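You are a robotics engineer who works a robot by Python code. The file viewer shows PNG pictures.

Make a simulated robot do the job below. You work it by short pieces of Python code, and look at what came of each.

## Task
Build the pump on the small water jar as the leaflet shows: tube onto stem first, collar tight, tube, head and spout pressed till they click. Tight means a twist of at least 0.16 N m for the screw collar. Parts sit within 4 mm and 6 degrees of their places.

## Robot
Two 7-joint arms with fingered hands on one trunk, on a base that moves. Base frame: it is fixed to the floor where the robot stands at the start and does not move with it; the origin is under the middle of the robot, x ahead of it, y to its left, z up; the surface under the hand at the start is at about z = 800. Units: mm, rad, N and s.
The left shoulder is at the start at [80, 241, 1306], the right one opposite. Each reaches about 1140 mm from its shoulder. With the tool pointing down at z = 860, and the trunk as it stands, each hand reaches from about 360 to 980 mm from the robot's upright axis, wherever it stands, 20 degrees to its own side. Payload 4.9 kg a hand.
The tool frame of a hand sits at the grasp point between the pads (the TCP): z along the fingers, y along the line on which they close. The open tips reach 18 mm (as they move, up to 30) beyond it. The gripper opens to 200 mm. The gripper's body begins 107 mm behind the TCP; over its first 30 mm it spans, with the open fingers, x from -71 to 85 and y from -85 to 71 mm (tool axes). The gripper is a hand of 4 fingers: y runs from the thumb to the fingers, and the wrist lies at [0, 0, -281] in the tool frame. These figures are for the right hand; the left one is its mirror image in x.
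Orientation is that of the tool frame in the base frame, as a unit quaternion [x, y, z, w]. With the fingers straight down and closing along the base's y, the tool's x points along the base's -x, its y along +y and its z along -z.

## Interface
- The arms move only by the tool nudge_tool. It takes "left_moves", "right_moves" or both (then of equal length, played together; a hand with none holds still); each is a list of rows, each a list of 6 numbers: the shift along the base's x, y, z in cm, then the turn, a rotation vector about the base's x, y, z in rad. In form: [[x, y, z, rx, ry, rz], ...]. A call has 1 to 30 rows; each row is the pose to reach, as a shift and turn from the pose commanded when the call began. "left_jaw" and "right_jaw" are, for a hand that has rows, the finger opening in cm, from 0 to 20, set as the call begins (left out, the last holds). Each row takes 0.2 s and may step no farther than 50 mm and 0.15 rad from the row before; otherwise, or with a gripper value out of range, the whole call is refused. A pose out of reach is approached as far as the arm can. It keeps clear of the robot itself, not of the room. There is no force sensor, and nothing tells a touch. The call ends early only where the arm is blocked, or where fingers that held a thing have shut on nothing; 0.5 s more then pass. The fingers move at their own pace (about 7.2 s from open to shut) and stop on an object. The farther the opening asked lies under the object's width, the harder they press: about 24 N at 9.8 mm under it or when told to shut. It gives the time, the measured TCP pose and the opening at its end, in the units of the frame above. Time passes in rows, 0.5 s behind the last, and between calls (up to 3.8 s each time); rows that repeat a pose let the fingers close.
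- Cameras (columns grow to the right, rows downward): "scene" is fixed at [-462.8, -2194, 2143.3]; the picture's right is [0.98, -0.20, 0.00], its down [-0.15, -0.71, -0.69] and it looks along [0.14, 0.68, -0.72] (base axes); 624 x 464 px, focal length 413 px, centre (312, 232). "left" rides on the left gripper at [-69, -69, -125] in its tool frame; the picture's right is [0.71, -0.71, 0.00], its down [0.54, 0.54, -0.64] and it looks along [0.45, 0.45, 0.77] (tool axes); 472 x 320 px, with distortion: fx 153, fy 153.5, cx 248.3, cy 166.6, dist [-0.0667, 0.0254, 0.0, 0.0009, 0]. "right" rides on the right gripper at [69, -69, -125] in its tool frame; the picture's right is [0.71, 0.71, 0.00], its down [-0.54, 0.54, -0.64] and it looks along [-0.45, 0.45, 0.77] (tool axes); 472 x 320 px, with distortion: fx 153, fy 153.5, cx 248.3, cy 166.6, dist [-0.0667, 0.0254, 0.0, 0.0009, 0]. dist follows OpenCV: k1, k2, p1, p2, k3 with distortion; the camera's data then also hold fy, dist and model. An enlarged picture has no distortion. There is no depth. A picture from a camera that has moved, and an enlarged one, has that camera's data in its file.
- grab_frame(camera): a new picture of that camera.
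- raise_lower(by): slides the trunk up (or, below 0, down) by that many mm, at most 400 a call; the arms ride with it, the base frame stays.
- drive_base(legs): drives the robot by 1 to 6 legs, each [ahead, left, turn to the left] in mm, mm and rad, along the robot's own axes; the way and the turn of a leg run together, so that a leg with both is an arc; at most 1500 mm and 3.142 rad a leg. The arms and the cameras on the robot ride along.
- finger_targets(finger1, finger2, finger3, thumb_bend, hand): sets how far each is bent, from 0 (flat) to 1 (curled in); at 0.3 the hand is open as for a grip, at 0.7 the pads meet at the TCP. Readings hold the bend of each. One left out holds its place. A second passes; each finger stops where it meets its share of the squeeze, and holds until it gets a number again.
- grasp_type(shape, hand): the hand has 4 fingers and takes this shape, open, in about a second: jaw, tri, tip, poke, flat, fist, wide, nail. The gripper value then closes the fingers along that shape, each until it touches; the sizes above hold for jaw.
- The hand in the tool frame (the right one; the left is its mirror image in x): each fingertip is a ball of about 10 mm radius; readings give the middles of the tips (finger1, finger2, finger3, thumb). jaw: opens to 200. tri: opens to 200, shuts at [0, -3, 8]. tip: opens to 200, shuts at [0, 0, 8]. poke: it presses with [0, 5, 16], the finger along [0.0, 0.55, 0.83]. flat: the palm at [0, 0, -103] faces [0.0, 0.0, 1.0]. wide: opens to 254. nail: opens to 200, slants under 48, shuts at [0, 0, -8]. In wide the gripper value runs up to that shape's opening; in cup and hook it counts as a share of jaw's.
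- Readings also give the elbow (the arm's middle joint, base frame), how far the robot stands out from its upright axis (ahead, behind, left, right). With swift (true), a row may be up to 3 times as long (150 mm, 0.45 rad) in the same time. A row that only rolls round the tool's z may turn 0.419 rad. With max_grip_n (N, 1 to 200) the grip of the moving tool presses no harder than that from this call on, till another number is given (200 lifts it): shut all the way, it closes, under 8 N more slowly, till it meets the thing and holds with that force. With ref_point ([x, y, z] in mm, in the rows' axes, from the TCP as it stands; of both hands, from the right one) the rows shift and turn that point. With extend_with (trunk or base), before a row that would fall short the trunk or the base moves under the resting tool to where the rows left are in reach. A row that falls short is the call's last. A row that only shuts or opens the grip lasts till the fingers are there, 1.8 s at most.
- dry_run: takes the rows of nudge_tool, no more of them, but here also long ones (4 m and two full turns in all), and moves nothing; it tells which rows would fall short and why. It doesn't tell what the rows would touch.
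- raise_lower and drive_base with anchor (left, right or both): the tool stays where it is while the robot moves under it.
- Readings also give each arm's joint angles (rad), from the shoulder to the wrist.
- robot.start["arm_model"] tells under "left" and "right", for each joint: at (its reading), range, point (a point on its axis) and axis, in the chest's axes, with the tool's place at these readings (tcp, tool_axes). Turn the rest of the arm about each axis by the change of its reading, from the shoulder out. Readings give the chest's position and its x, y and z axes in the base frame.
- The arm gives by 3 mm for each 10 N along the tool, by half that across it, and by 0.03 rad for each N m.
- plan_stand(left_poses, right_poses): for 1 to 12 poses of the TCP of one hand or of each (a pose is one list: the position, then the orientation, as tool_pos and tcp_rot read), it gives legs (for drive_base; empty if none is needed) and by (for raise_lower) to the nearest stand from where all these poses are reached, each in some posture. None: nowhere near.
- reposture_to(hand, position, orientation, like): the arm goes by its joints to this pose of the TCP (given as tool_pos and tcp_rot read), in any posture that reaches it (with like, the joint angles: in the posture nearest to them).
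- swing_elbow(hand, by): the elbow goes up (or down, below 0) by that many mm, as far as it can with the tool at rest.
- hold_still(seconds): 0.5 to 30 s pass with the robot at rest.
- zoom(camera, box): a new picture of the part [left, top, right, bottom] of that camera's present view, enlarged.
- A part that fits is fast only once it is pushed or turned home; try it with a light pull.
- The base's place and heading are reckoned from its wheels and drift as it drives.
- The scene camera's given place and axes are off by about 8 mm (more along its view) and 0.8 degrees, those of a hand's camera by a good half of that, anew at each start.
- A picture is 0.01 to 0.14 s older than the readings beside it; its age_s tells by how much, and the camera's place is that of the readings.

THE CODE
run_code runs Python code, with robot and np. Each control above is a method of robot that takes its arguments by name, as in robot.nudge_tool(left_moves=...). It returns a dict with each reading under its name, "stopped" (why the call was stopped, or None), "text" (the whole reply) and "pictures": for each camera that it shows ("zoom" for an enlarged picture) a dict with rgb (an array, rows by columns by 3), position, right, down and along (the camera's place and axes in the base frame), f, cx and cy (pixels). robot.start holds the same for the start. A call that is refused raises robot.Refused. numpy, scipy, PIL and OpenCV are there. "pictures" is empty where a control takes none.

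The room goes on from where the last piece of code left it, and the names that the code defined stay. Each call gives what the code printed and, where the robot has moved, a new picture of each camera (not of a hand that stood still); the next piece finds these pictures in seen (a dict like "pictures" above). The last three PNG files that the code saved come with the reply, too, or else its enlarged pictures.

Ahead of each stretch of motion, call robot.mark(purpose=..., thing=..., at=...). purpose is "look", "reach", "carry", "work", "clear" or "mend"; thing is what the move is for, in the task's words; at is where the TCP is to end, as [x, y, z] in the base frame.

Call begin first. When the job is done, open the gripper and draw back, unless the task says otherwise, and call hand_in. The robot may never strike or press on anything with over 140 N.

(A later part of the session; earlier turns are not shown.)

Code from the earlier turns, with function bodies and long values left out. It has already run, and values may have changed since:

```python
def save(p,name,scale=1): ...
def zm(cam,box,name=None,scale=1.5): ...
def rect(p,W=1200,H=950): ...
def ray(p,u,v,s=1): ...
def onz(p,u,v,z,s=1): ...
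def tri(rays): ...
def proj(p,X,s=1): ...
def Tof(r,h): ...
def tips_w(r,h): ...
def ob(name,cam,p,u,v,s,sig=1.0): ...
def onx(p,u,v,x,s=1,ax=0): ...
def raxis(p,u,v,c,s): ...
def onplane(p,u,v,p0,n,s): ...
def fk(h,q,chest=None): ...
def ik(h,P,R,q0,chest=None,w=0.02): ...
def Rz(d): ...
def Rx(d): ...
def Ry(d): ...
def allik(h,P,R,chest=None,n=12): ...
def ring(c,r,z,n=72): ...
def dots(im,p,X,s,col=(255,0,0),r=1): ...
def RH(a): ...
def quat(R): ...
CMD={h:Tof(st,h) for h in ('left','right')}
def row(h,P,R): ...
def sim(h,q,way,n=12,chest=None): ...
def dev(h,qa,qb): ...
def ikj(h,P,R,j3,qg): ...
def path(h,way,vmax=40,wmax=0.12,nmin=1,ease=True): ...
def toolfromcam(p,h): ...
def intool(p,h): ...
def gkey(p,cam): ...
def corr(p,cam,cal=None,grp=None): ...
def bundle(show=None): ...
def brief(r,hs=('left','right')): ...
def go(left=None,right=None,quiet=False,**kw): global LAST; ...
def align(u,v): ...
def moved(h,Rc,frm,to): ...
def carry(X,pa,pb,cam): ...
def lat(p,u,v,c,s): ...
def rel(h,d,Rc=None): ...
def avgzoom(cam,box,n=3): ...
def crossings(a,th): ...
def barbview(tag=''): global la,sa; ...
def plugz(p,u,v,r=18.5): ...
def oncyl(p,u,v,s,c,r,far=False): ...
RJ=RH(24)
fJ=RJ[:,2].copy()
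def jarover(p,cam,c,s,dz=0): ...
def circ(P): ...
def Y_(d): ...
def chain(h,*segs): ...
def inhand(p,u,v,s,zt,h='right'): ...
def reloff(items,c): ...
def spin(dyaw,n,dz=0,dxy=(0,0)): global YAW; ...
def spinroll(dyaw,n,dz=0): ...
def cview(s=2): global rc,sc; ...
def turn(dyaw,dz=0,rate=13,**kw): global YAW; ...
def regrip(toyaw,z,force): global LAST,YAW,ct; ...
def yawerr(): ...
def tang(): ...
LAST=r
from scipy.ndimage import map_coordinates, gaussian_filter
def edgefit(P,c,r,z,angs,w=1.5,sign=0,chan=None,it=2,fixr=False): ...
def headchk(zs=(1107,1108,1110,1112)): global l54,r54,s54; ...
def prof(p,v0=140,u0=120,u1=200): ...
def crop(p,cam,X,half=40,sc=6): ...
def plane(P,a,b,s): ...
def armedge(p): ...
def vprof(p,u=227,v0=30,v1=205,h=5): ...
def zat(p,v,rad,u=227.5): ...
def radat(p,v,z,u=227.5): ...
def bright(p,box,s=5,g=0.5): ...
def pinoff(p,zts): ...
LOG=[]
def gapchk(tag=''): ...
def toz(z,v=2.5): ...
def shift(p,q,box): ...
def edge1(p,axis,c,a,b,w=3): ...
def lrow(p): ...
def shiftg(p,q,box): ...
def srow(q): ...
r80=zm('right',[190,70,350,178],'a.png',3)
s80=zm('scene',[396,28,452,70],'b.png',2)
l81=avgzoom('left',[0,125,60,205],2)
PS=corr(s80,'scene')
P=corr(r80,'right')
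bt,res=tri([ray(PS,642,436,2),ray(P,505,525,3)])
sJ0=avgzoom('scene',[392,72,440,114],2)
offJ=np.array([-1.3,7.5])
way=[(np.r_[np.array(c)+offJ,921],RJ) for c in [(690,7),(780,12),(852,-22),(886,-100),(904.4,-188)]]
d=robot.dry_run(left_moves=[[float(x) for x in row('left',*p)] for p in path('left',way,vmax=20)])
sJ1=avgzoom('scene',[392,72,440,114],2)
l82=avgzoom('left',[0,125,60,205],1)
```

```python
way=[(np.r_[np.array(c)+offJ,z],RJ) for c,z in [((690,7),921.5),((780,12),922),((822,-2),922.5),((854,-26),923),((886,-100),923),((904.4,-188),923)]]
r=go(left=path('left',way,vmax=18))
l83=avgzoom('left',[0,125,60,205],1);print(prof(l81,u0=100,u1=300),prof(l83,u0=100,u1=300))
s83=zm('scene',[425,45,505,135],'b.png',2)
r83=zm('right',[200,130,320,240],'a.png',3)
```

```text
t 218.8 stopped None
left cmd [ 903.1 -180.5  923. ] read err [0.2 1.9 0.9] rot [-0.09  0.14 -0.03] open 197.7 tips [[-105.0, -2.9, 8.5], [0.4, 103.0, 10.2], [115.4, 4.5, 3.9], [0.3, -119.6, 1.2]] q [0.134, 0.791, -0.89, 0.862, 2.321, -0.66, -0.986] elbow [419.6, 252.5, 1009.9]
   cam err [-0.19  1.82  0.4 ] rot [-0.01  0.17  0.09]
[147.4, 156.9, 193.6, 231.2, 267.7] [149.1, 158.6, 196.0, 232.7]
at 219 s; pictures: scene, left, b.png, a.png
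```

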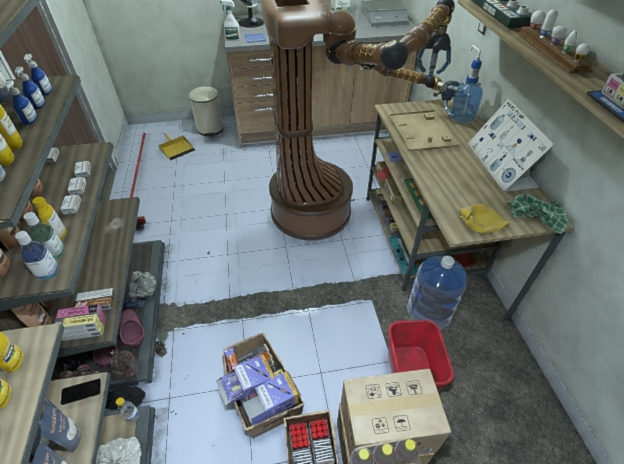

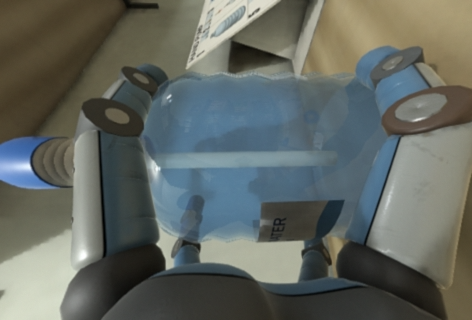

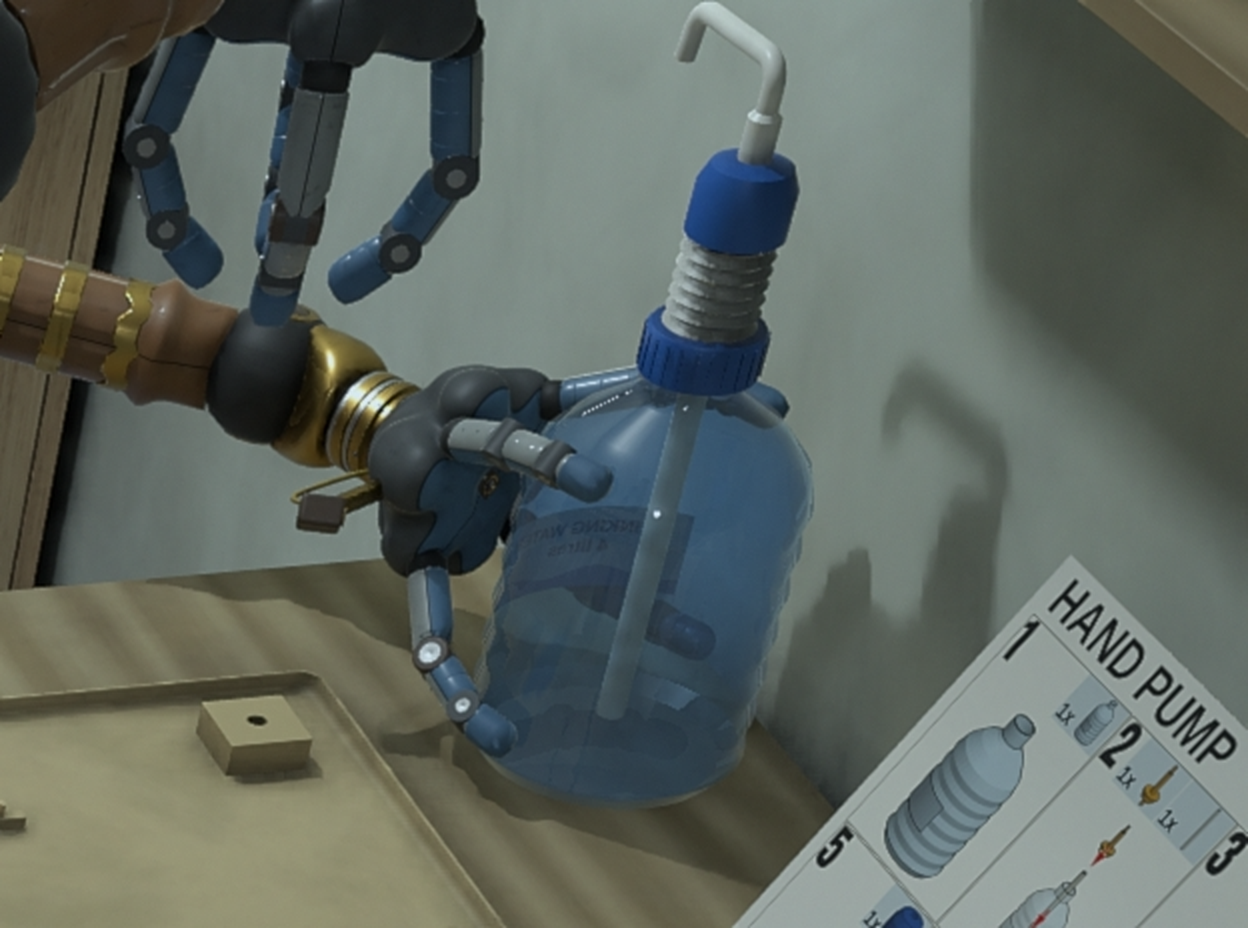

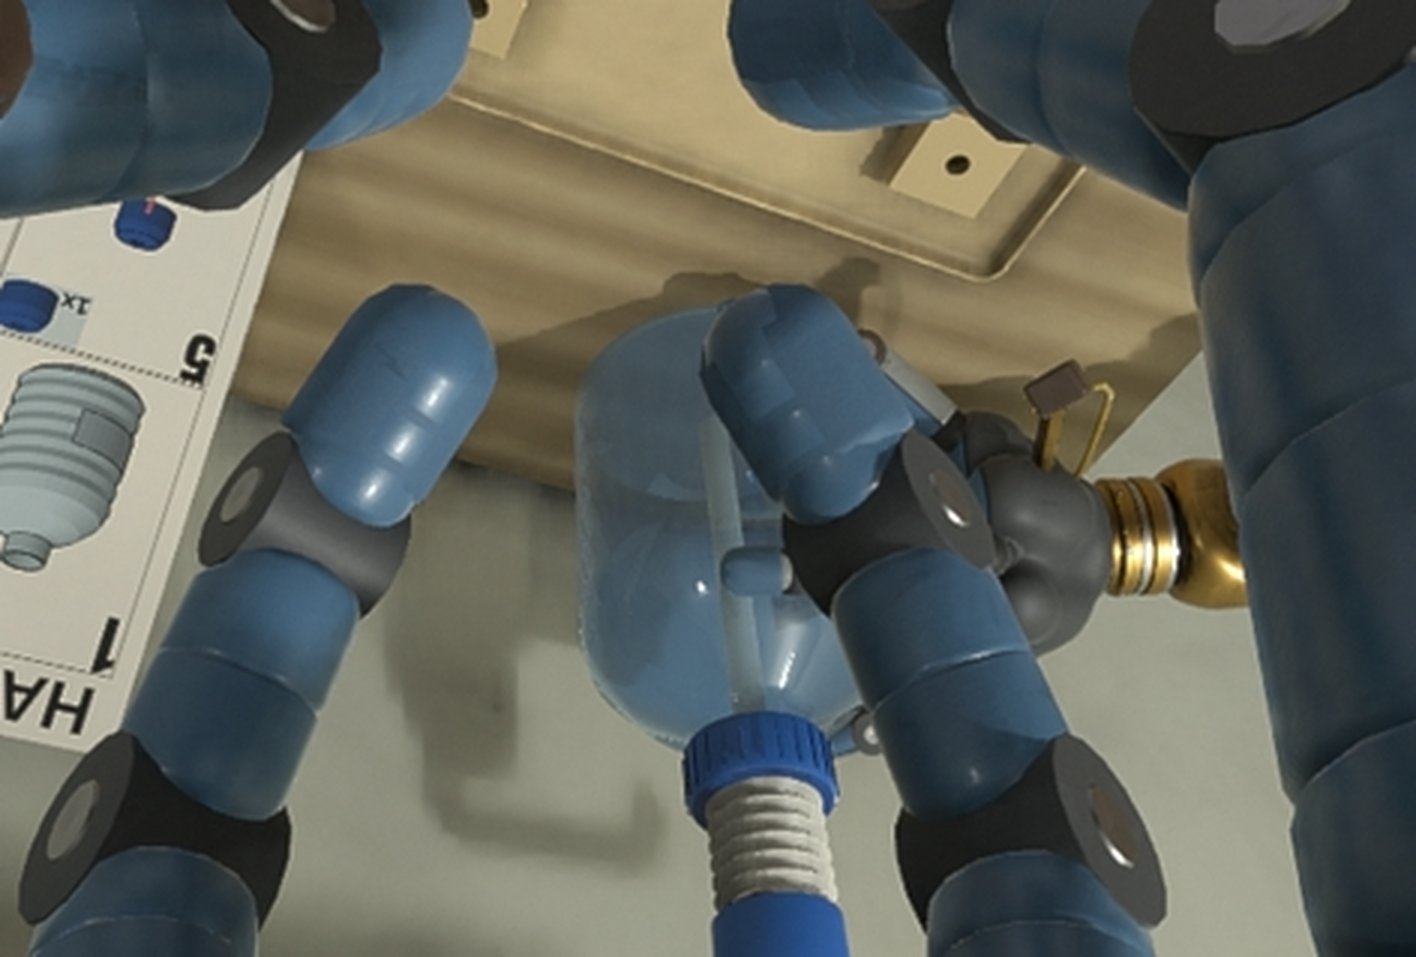

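```python
r=go(left=path('left',[rel('left',[0,0,-8.3])],vmax=2.2,ease=False))
robot.mark(purpose="clear",thing="small water jar",at=[760,40,960])
r=go(left=[CMD['left']],left_jaw=24.2)
s84=zm('scene',[425,45,505,135],'b.png',2)
print(fJ)
pL=CMD['left'][0]
for dd in (0,30,60,100,140):
    print(dd,[np.round(pL-dd*fJ+RJ@np.array(t)) for t in r['left_fingertips']])
```

```text
t 220.2 stopped None
left cmd [ 903.1 -180.5  914.7] read err [1.3 0.5 2.5] rot [0.12 0.52 0.02] open 197.6 tips [[-105.0, -2.9, 8.5], [0.1, 103.4, 8.9], [113.4, 4.4, 4.5], [-0.3, -118.6, 0.7]] q [0.129, 0.801, -0.913, 0.833, 2.367, -0.66, -1.016] elbow [420.4, 254.4, 1013.7]
   cam err [ 0.49 -0.8   3.47] rot [0.2  0.32 0.  ]
t 222.1 stopped None
left cmd [ 903.1 -180.5  914.7] read err [-1.   0.1 -0.7] rot [-0.01  0.12 -0.07] open 242.7 tips [[-129.6, 0.8, -5.0], [-0.6, 131.6, -5.9], [135.4, -0.2, -8.8], [0.0, -131.1, -6.3]] q [0.124, 0.798, -0.902, 0.826, 2.372, -0.667, -1.031] elbow [420.6, 249.1, 1012.6]
   cam err [-0.81 -0.69 -0.35] rot [-0.05  0.13  0.  ]
[ 0.41 -0.91 -0.  ]
0 [array([ 818., -213., 1007.]), array([ 985., -137., 1008.]), array([ 987., -134.,  819.]), array([ 816., -212.,  822.])]
30 [array([ 806., -186., 1007.]), array([ 973., -110., 1008.]), array([ 975., -106.,  819.]), array([ 804., -185.,  822.])]
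60 [array([ 793., -158., 1007.]), array([ 961.,  -83., 1008.]), array([962., -79., 819.]), array([ 791., -158.,  822.])]
100 [array([ 777., -122., 1007.]), array([ 945.,  -46., 1008.]), array([946., -42., 819.]), array([ 775., -121.,  822.])]
140 [array([ 761.,  -85., 1007.]), array([ 928.,  -10., 1008.]), array([930.,  -6., 819.]), array([759., -85., 822.])]
at 222 s; pictures: scene, left, b.png
```

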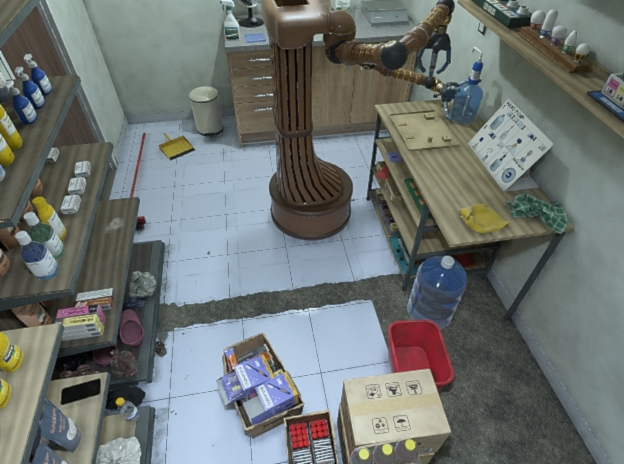

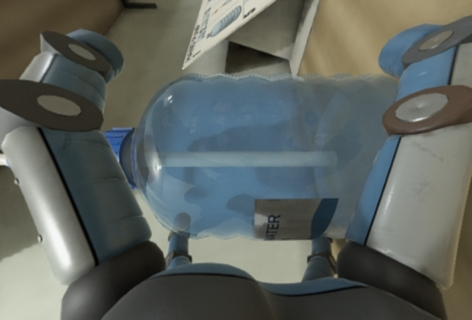

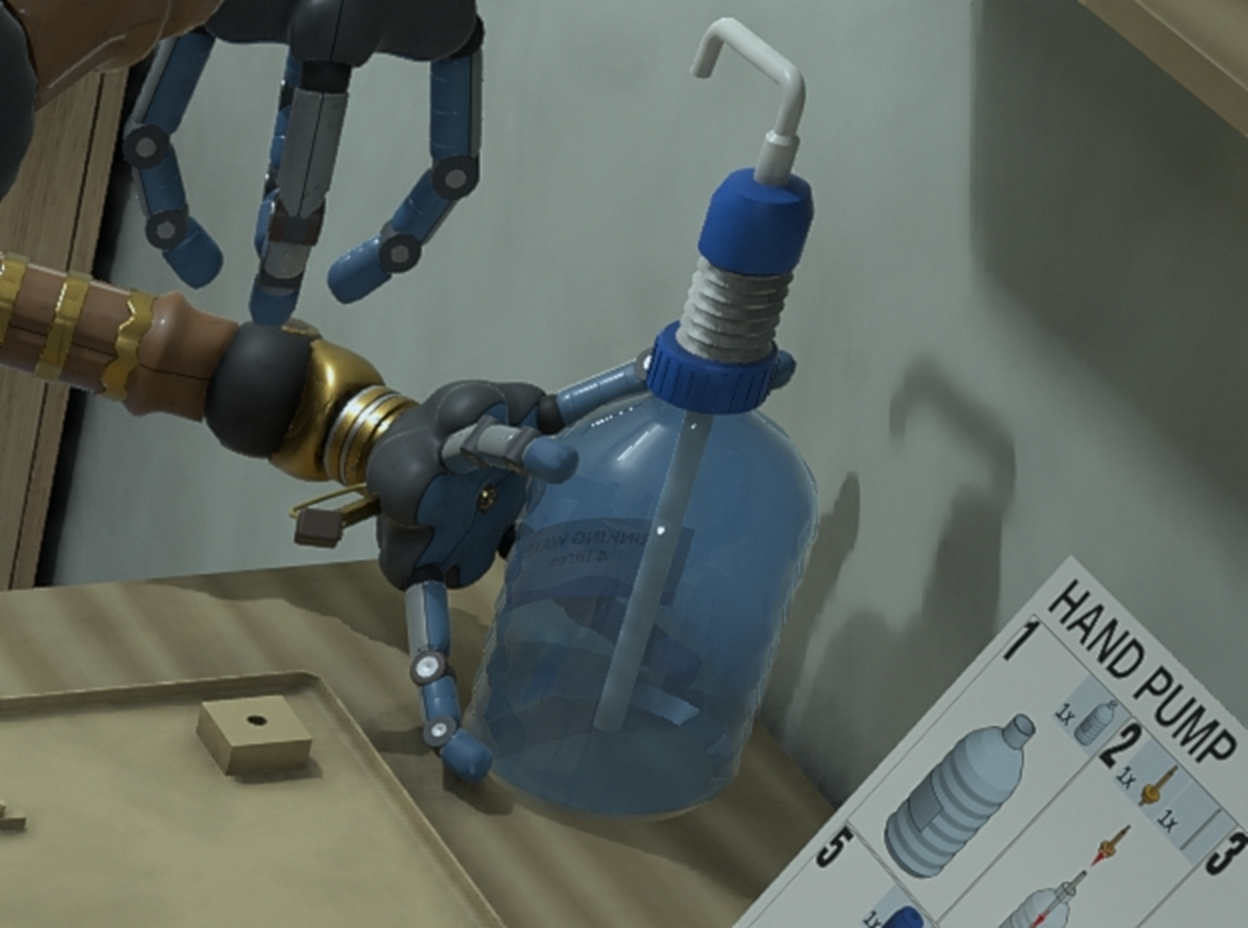

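```python
up=np.array([0,0,1.])
r=go(left=path('left',[(pL-45*fJ+3*up,RJ),(pL-95*fJ+25*up,RJ),(pL-240*fJ+55*up,RJ)],vmax=22))
s85=avgzoom('scene',[435,42,505,128],2);save(s85,'b.png',2)
s86=avgzoom('scene',[455,42,499,90],2);save(s86,'c.png',2)
l85=zm('left',[100,60,320,200],'a.png',3)
```

```text
t 225.4 stopped None
left cmd [805.48  38.75 969.7 ] read err [-1.98 -0.15  0.2 ] rot [0.05 0.14 0.07] open 241.4 tips [[-129.6, 0.8, -5.0], [-0.6, 131.6, -5.9], [130.3, 0.0, -5.8], [0.0, -131.1, -6.3]] q [0.866, 0.656, -1.251, 1.473, 2.079, -0.766, -0.627] elbow [293.0, 431.2, 959.8]
   cam err [-1.94 -1.55  0.4 ] rot [-0.08  0.04  0.04]
at 225 s; pictures: scene, left, b.png, c.png, a.png
```

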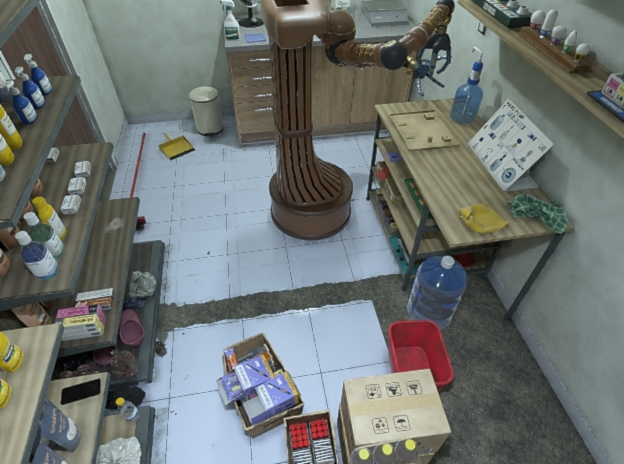

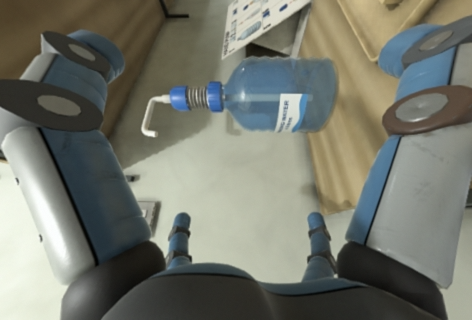

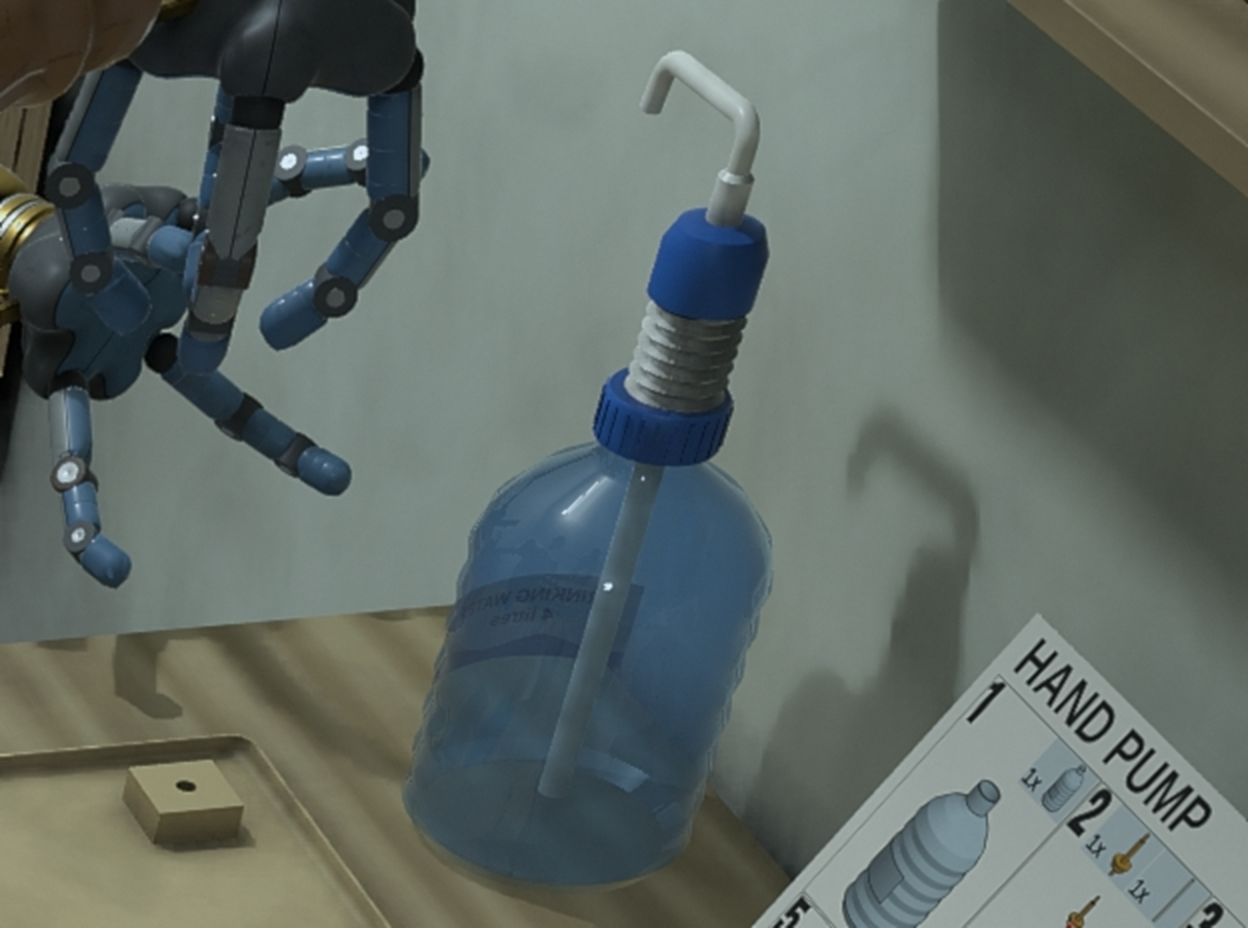

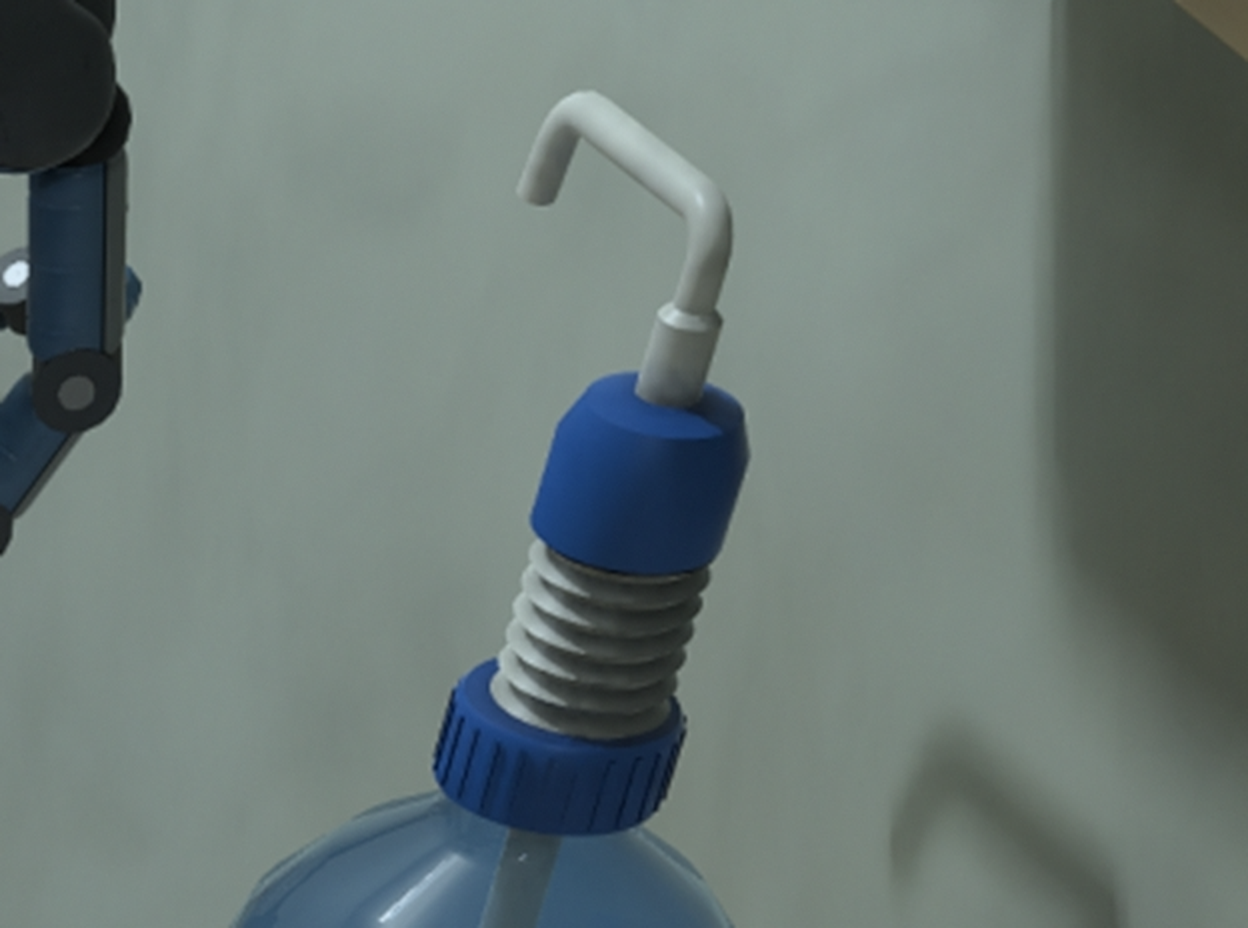

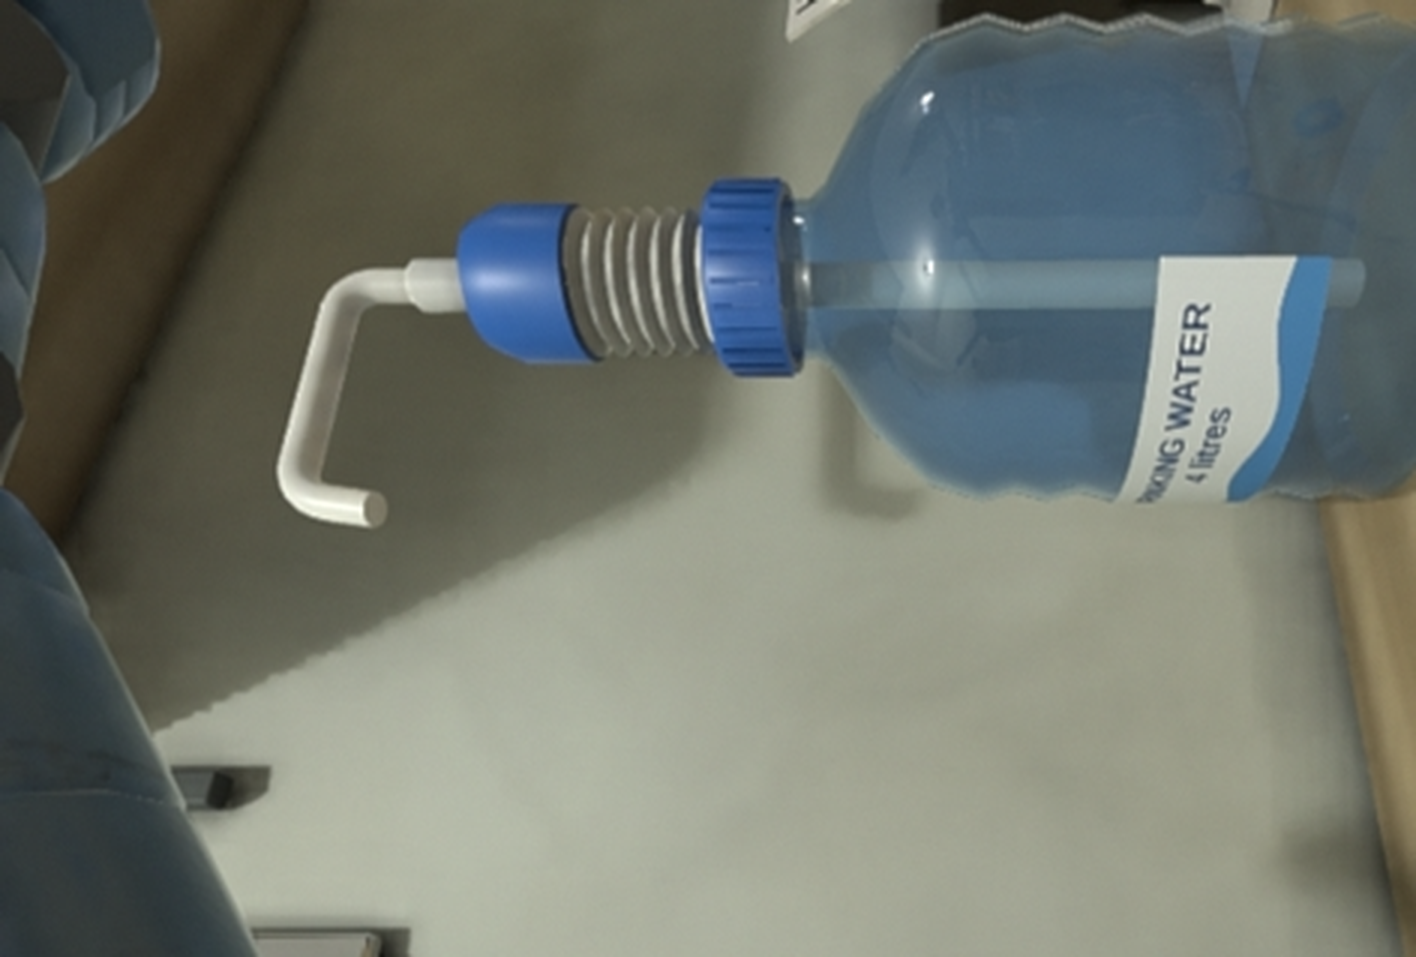

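```python
PL=corr(l85,'left');PS=corr(s86,'scene');PS2=corr(s85,'scene')
def xy(a,b):
    N=[];B=[]
    for P,u,v,s in (a,b):
        nn,aa=lat(P,u,v,np.zeros(3),s);N.append(nn);B.append(aa)
    return np.linalg.solve(np.array(N),np.array(B))
col=xy((PL,752,277.5,3),(PS,560,745,2));print('collar',col,'from start',col-np.array([904.4,-188]))
print('bellows',xy((PL,637,281.5,3),(PS,603,625,2))-col)
print('head',xy((PL,550,283.5,3),(PS,637,497,2))-col)
bt,res=tri([ray(PL,415,285,3),ray(PS,689,317,2)]);print('boss top',bt,res,bt[:2]-col)
nz,res=tri([ray(PL,374,510,3),ray(PS,535,195,2)]);print('nozzle',nz,res,np.degrees(np.arctan2(*(nz-bt)[1::-1])),np.linalg.norm((nz-bt)[:2]))
te,res=tri([ray(PL,1358,283,3),ray(PS2,552,790,2)]);print('tube end',te,res,te[:2]-col)
c3=np.r_[col,0]
e1=oncyl(PL,1160,257,3,c3,80.7);e2=oncyl(PS2,644,588,2,c3,80.7,True);print('label edges',e1,oncyl(PL,1332,257,3,c3,80.7),e2,oncyl(PS2,625,668,2,c3,80.7,True),(e1[0]+e2[0])/2)
print('4 litres',oncyl(PL,1220,408,3,c3,80.7),oncyl(PL,1197,481,3,c3,80.7))
st0=robot.start['pictures']['scene']['rgb'];now=robot.grab_frame(camera='scene')['pictures']['scene']['rgb']
save(np.hstack([st0[0:330,360:624],now[0:330,360:624]]),'a.png',2.6)
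l86=zm('left',[135,70,235,145],'b.png',3)
```

```text
collar [ 908.04 -192.32] from start [ 3.64 -4.32]
bellows [ 2.05 -0.38]
head [1.67 1.16]
boss top [ 909.34 -190.23 1172.04] [0.9, 0.9] [1.31 2.09]
nozzle [ 915.3   -90.35 1163.9 ] [0.1, 0.1] 86.58909784113662 100.05500458496844
tube end [ 909.27 -190.68  822.84] [0.2, 0.2] [1.23 1.65]
label edges (132.8, 912.3) (132.8, 862.2) (43.9, 911.3) (41.9, 863.2) 88.35000000000001
4 litres (100.9, 887.5) (74.5, 886.3)
at 225 s; pictures: a.png, b.png
```

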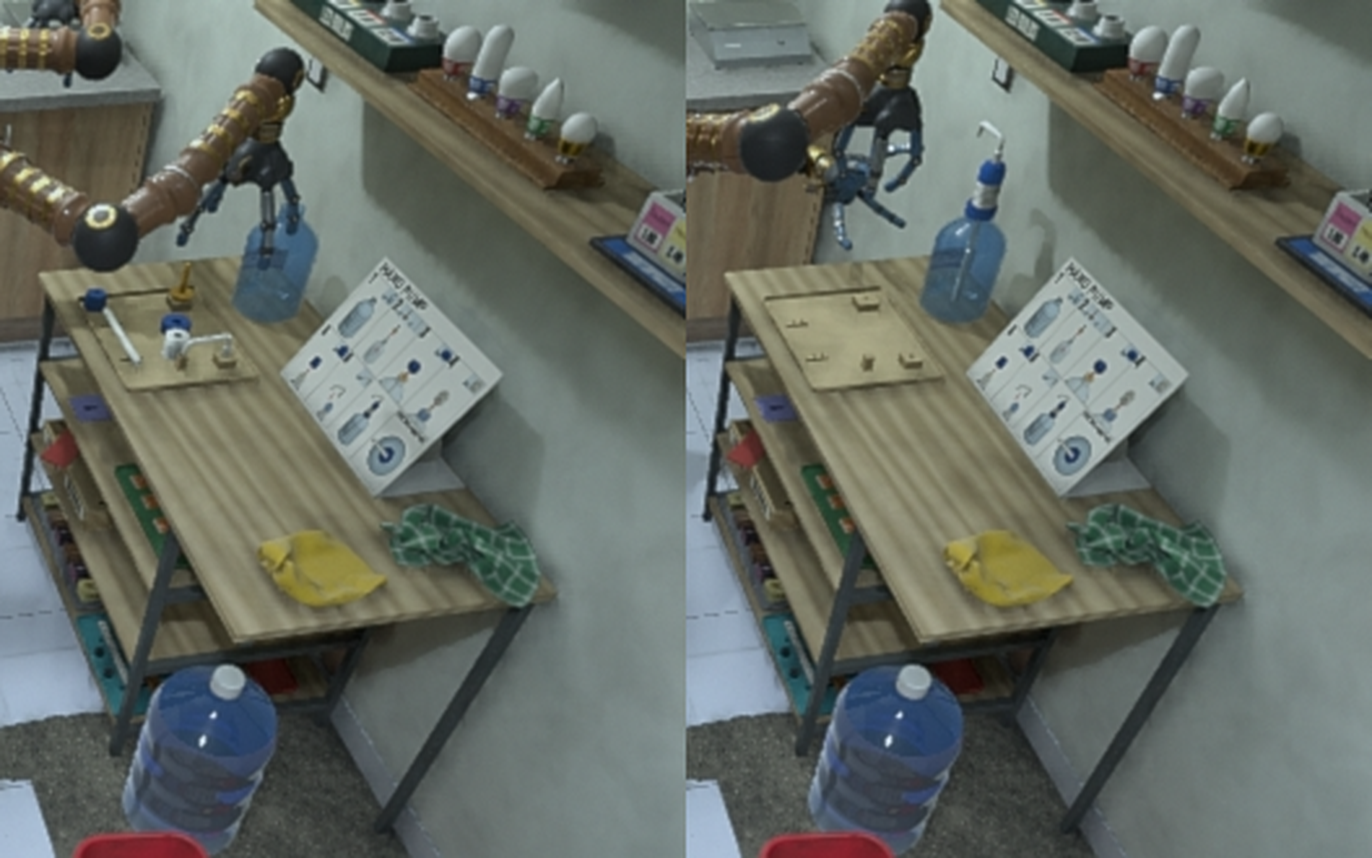

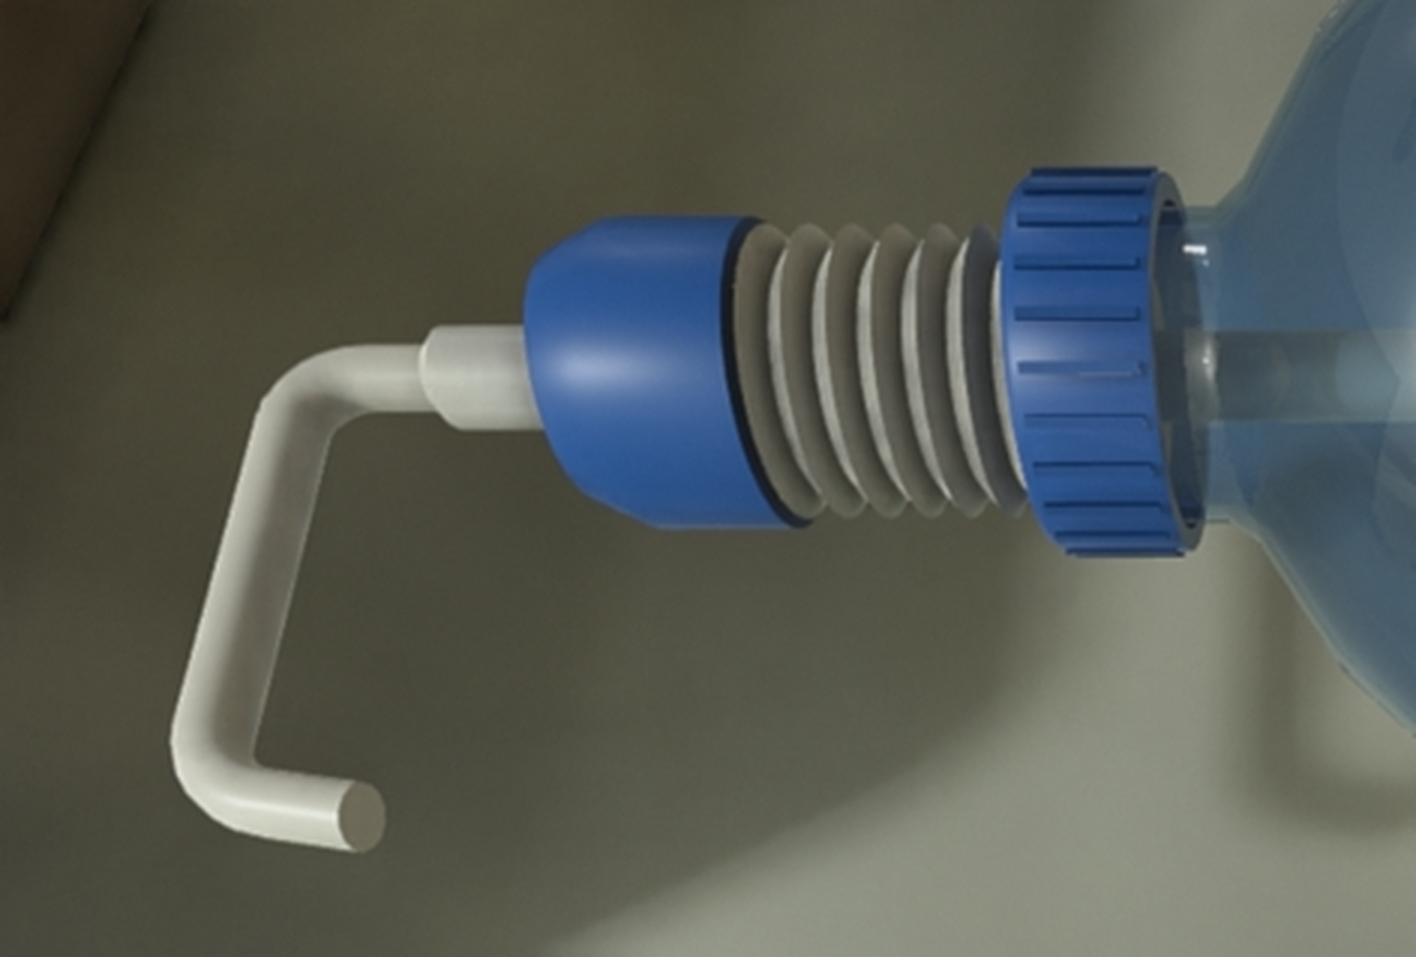

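```python
s87=avgzoom('scene',[460,55,492,87],4);l87=avgzoom('left',[150,70,240,130],3);r87=avgzoom('right',[235,195,305,245],3)
def sil(P,c,rad,zs,w=3):
    im=gaussian_filter(P['f32'],(0.7,0.7,0));d=(np.array(c)-P['position'][:2]);d/=np.linalg.norm(d);nn=np.array([d[1],-d[0]]);out=[]
    for sg in (-1,1):
        t=np.linspace(rad-w,rad+w,121);acc=0
        for z in zs:
            uv=proj(P,np.c_[c[0]+sg*t*nn[0],c[1]+sg*t*nn[1],np.full(121,z)])-0.5
            acc=acc+np.stack([map_coordinates(im[...,k],[uv[:,1],uv[:,0]],order=3) for k in range(3)],-1)
        g=np.linalg.norm(np.gradient(acc,axis=0),axis=1);out.append(sg*t[g.argmax()])
    return nn,np.mean(out),(out[1]-out[0])/2
cams=[corr(l87,'left'),corr(s87,'scene'),corr(r87,'right')]
res={}
for nme,c,rad,zs in [('collar',col,32,np.arange(1040,1053,2)),('head',col+[1.3,1.2],27,np.arange(1112,1128,2))]:
    o=[sil(P,c,rad,zs) for P in cams]
    x=np.linalg.lstsq(np.array([a[0] for a in o]),np.array([a[1] for a in o]),rcond=None)[0];res[nme]=c+x
    print(nme,c+x,[(round(a[1],2),round(a[2],2)) for a in o])
print('head - collar',res['head']-res['collar'],np.linalg.norm(res['head']-res['collar']))
save(r87,'a.png',2)
```

```text
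collar [ 908.58 -190.77] [(np.float64(-1.38), np.float64(33.52)), (np.float64(-0.38), np.float64(33.58)), (np.float64(-1.2), np.float64(33.35))]
head [ 910.01 -190.4 ] [(np.float64(-0.97), np.float64(27.08)), (np.float64(0.15), np.float64(26.8)), (np.float64(-0.35), np.float64(26.75))]
head - collar [1.43 0.37] 1.4727733296278416
at 225 s; pictures: a.png
```

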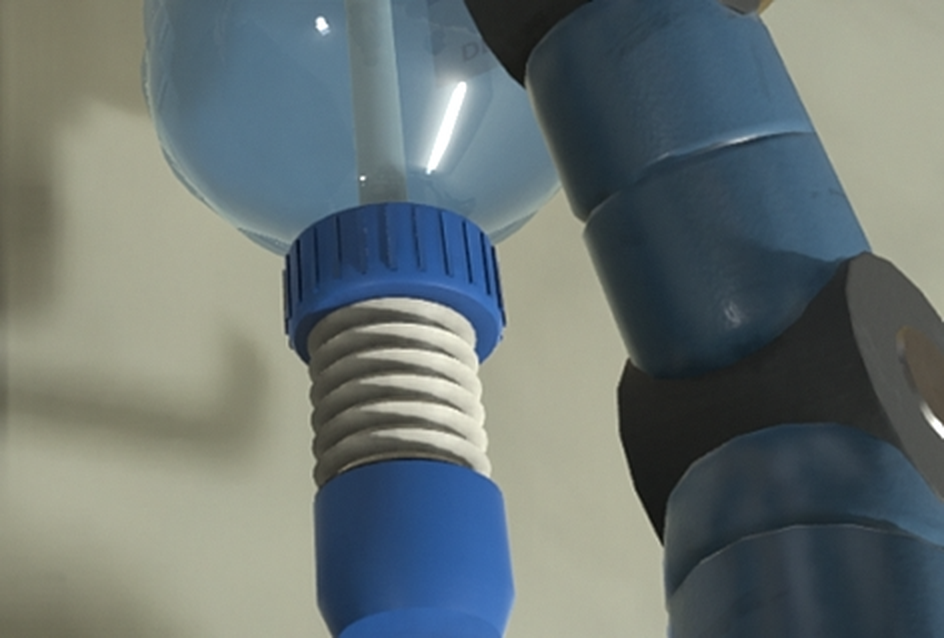

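Request:
hand_in()

```text
Handed in.
```

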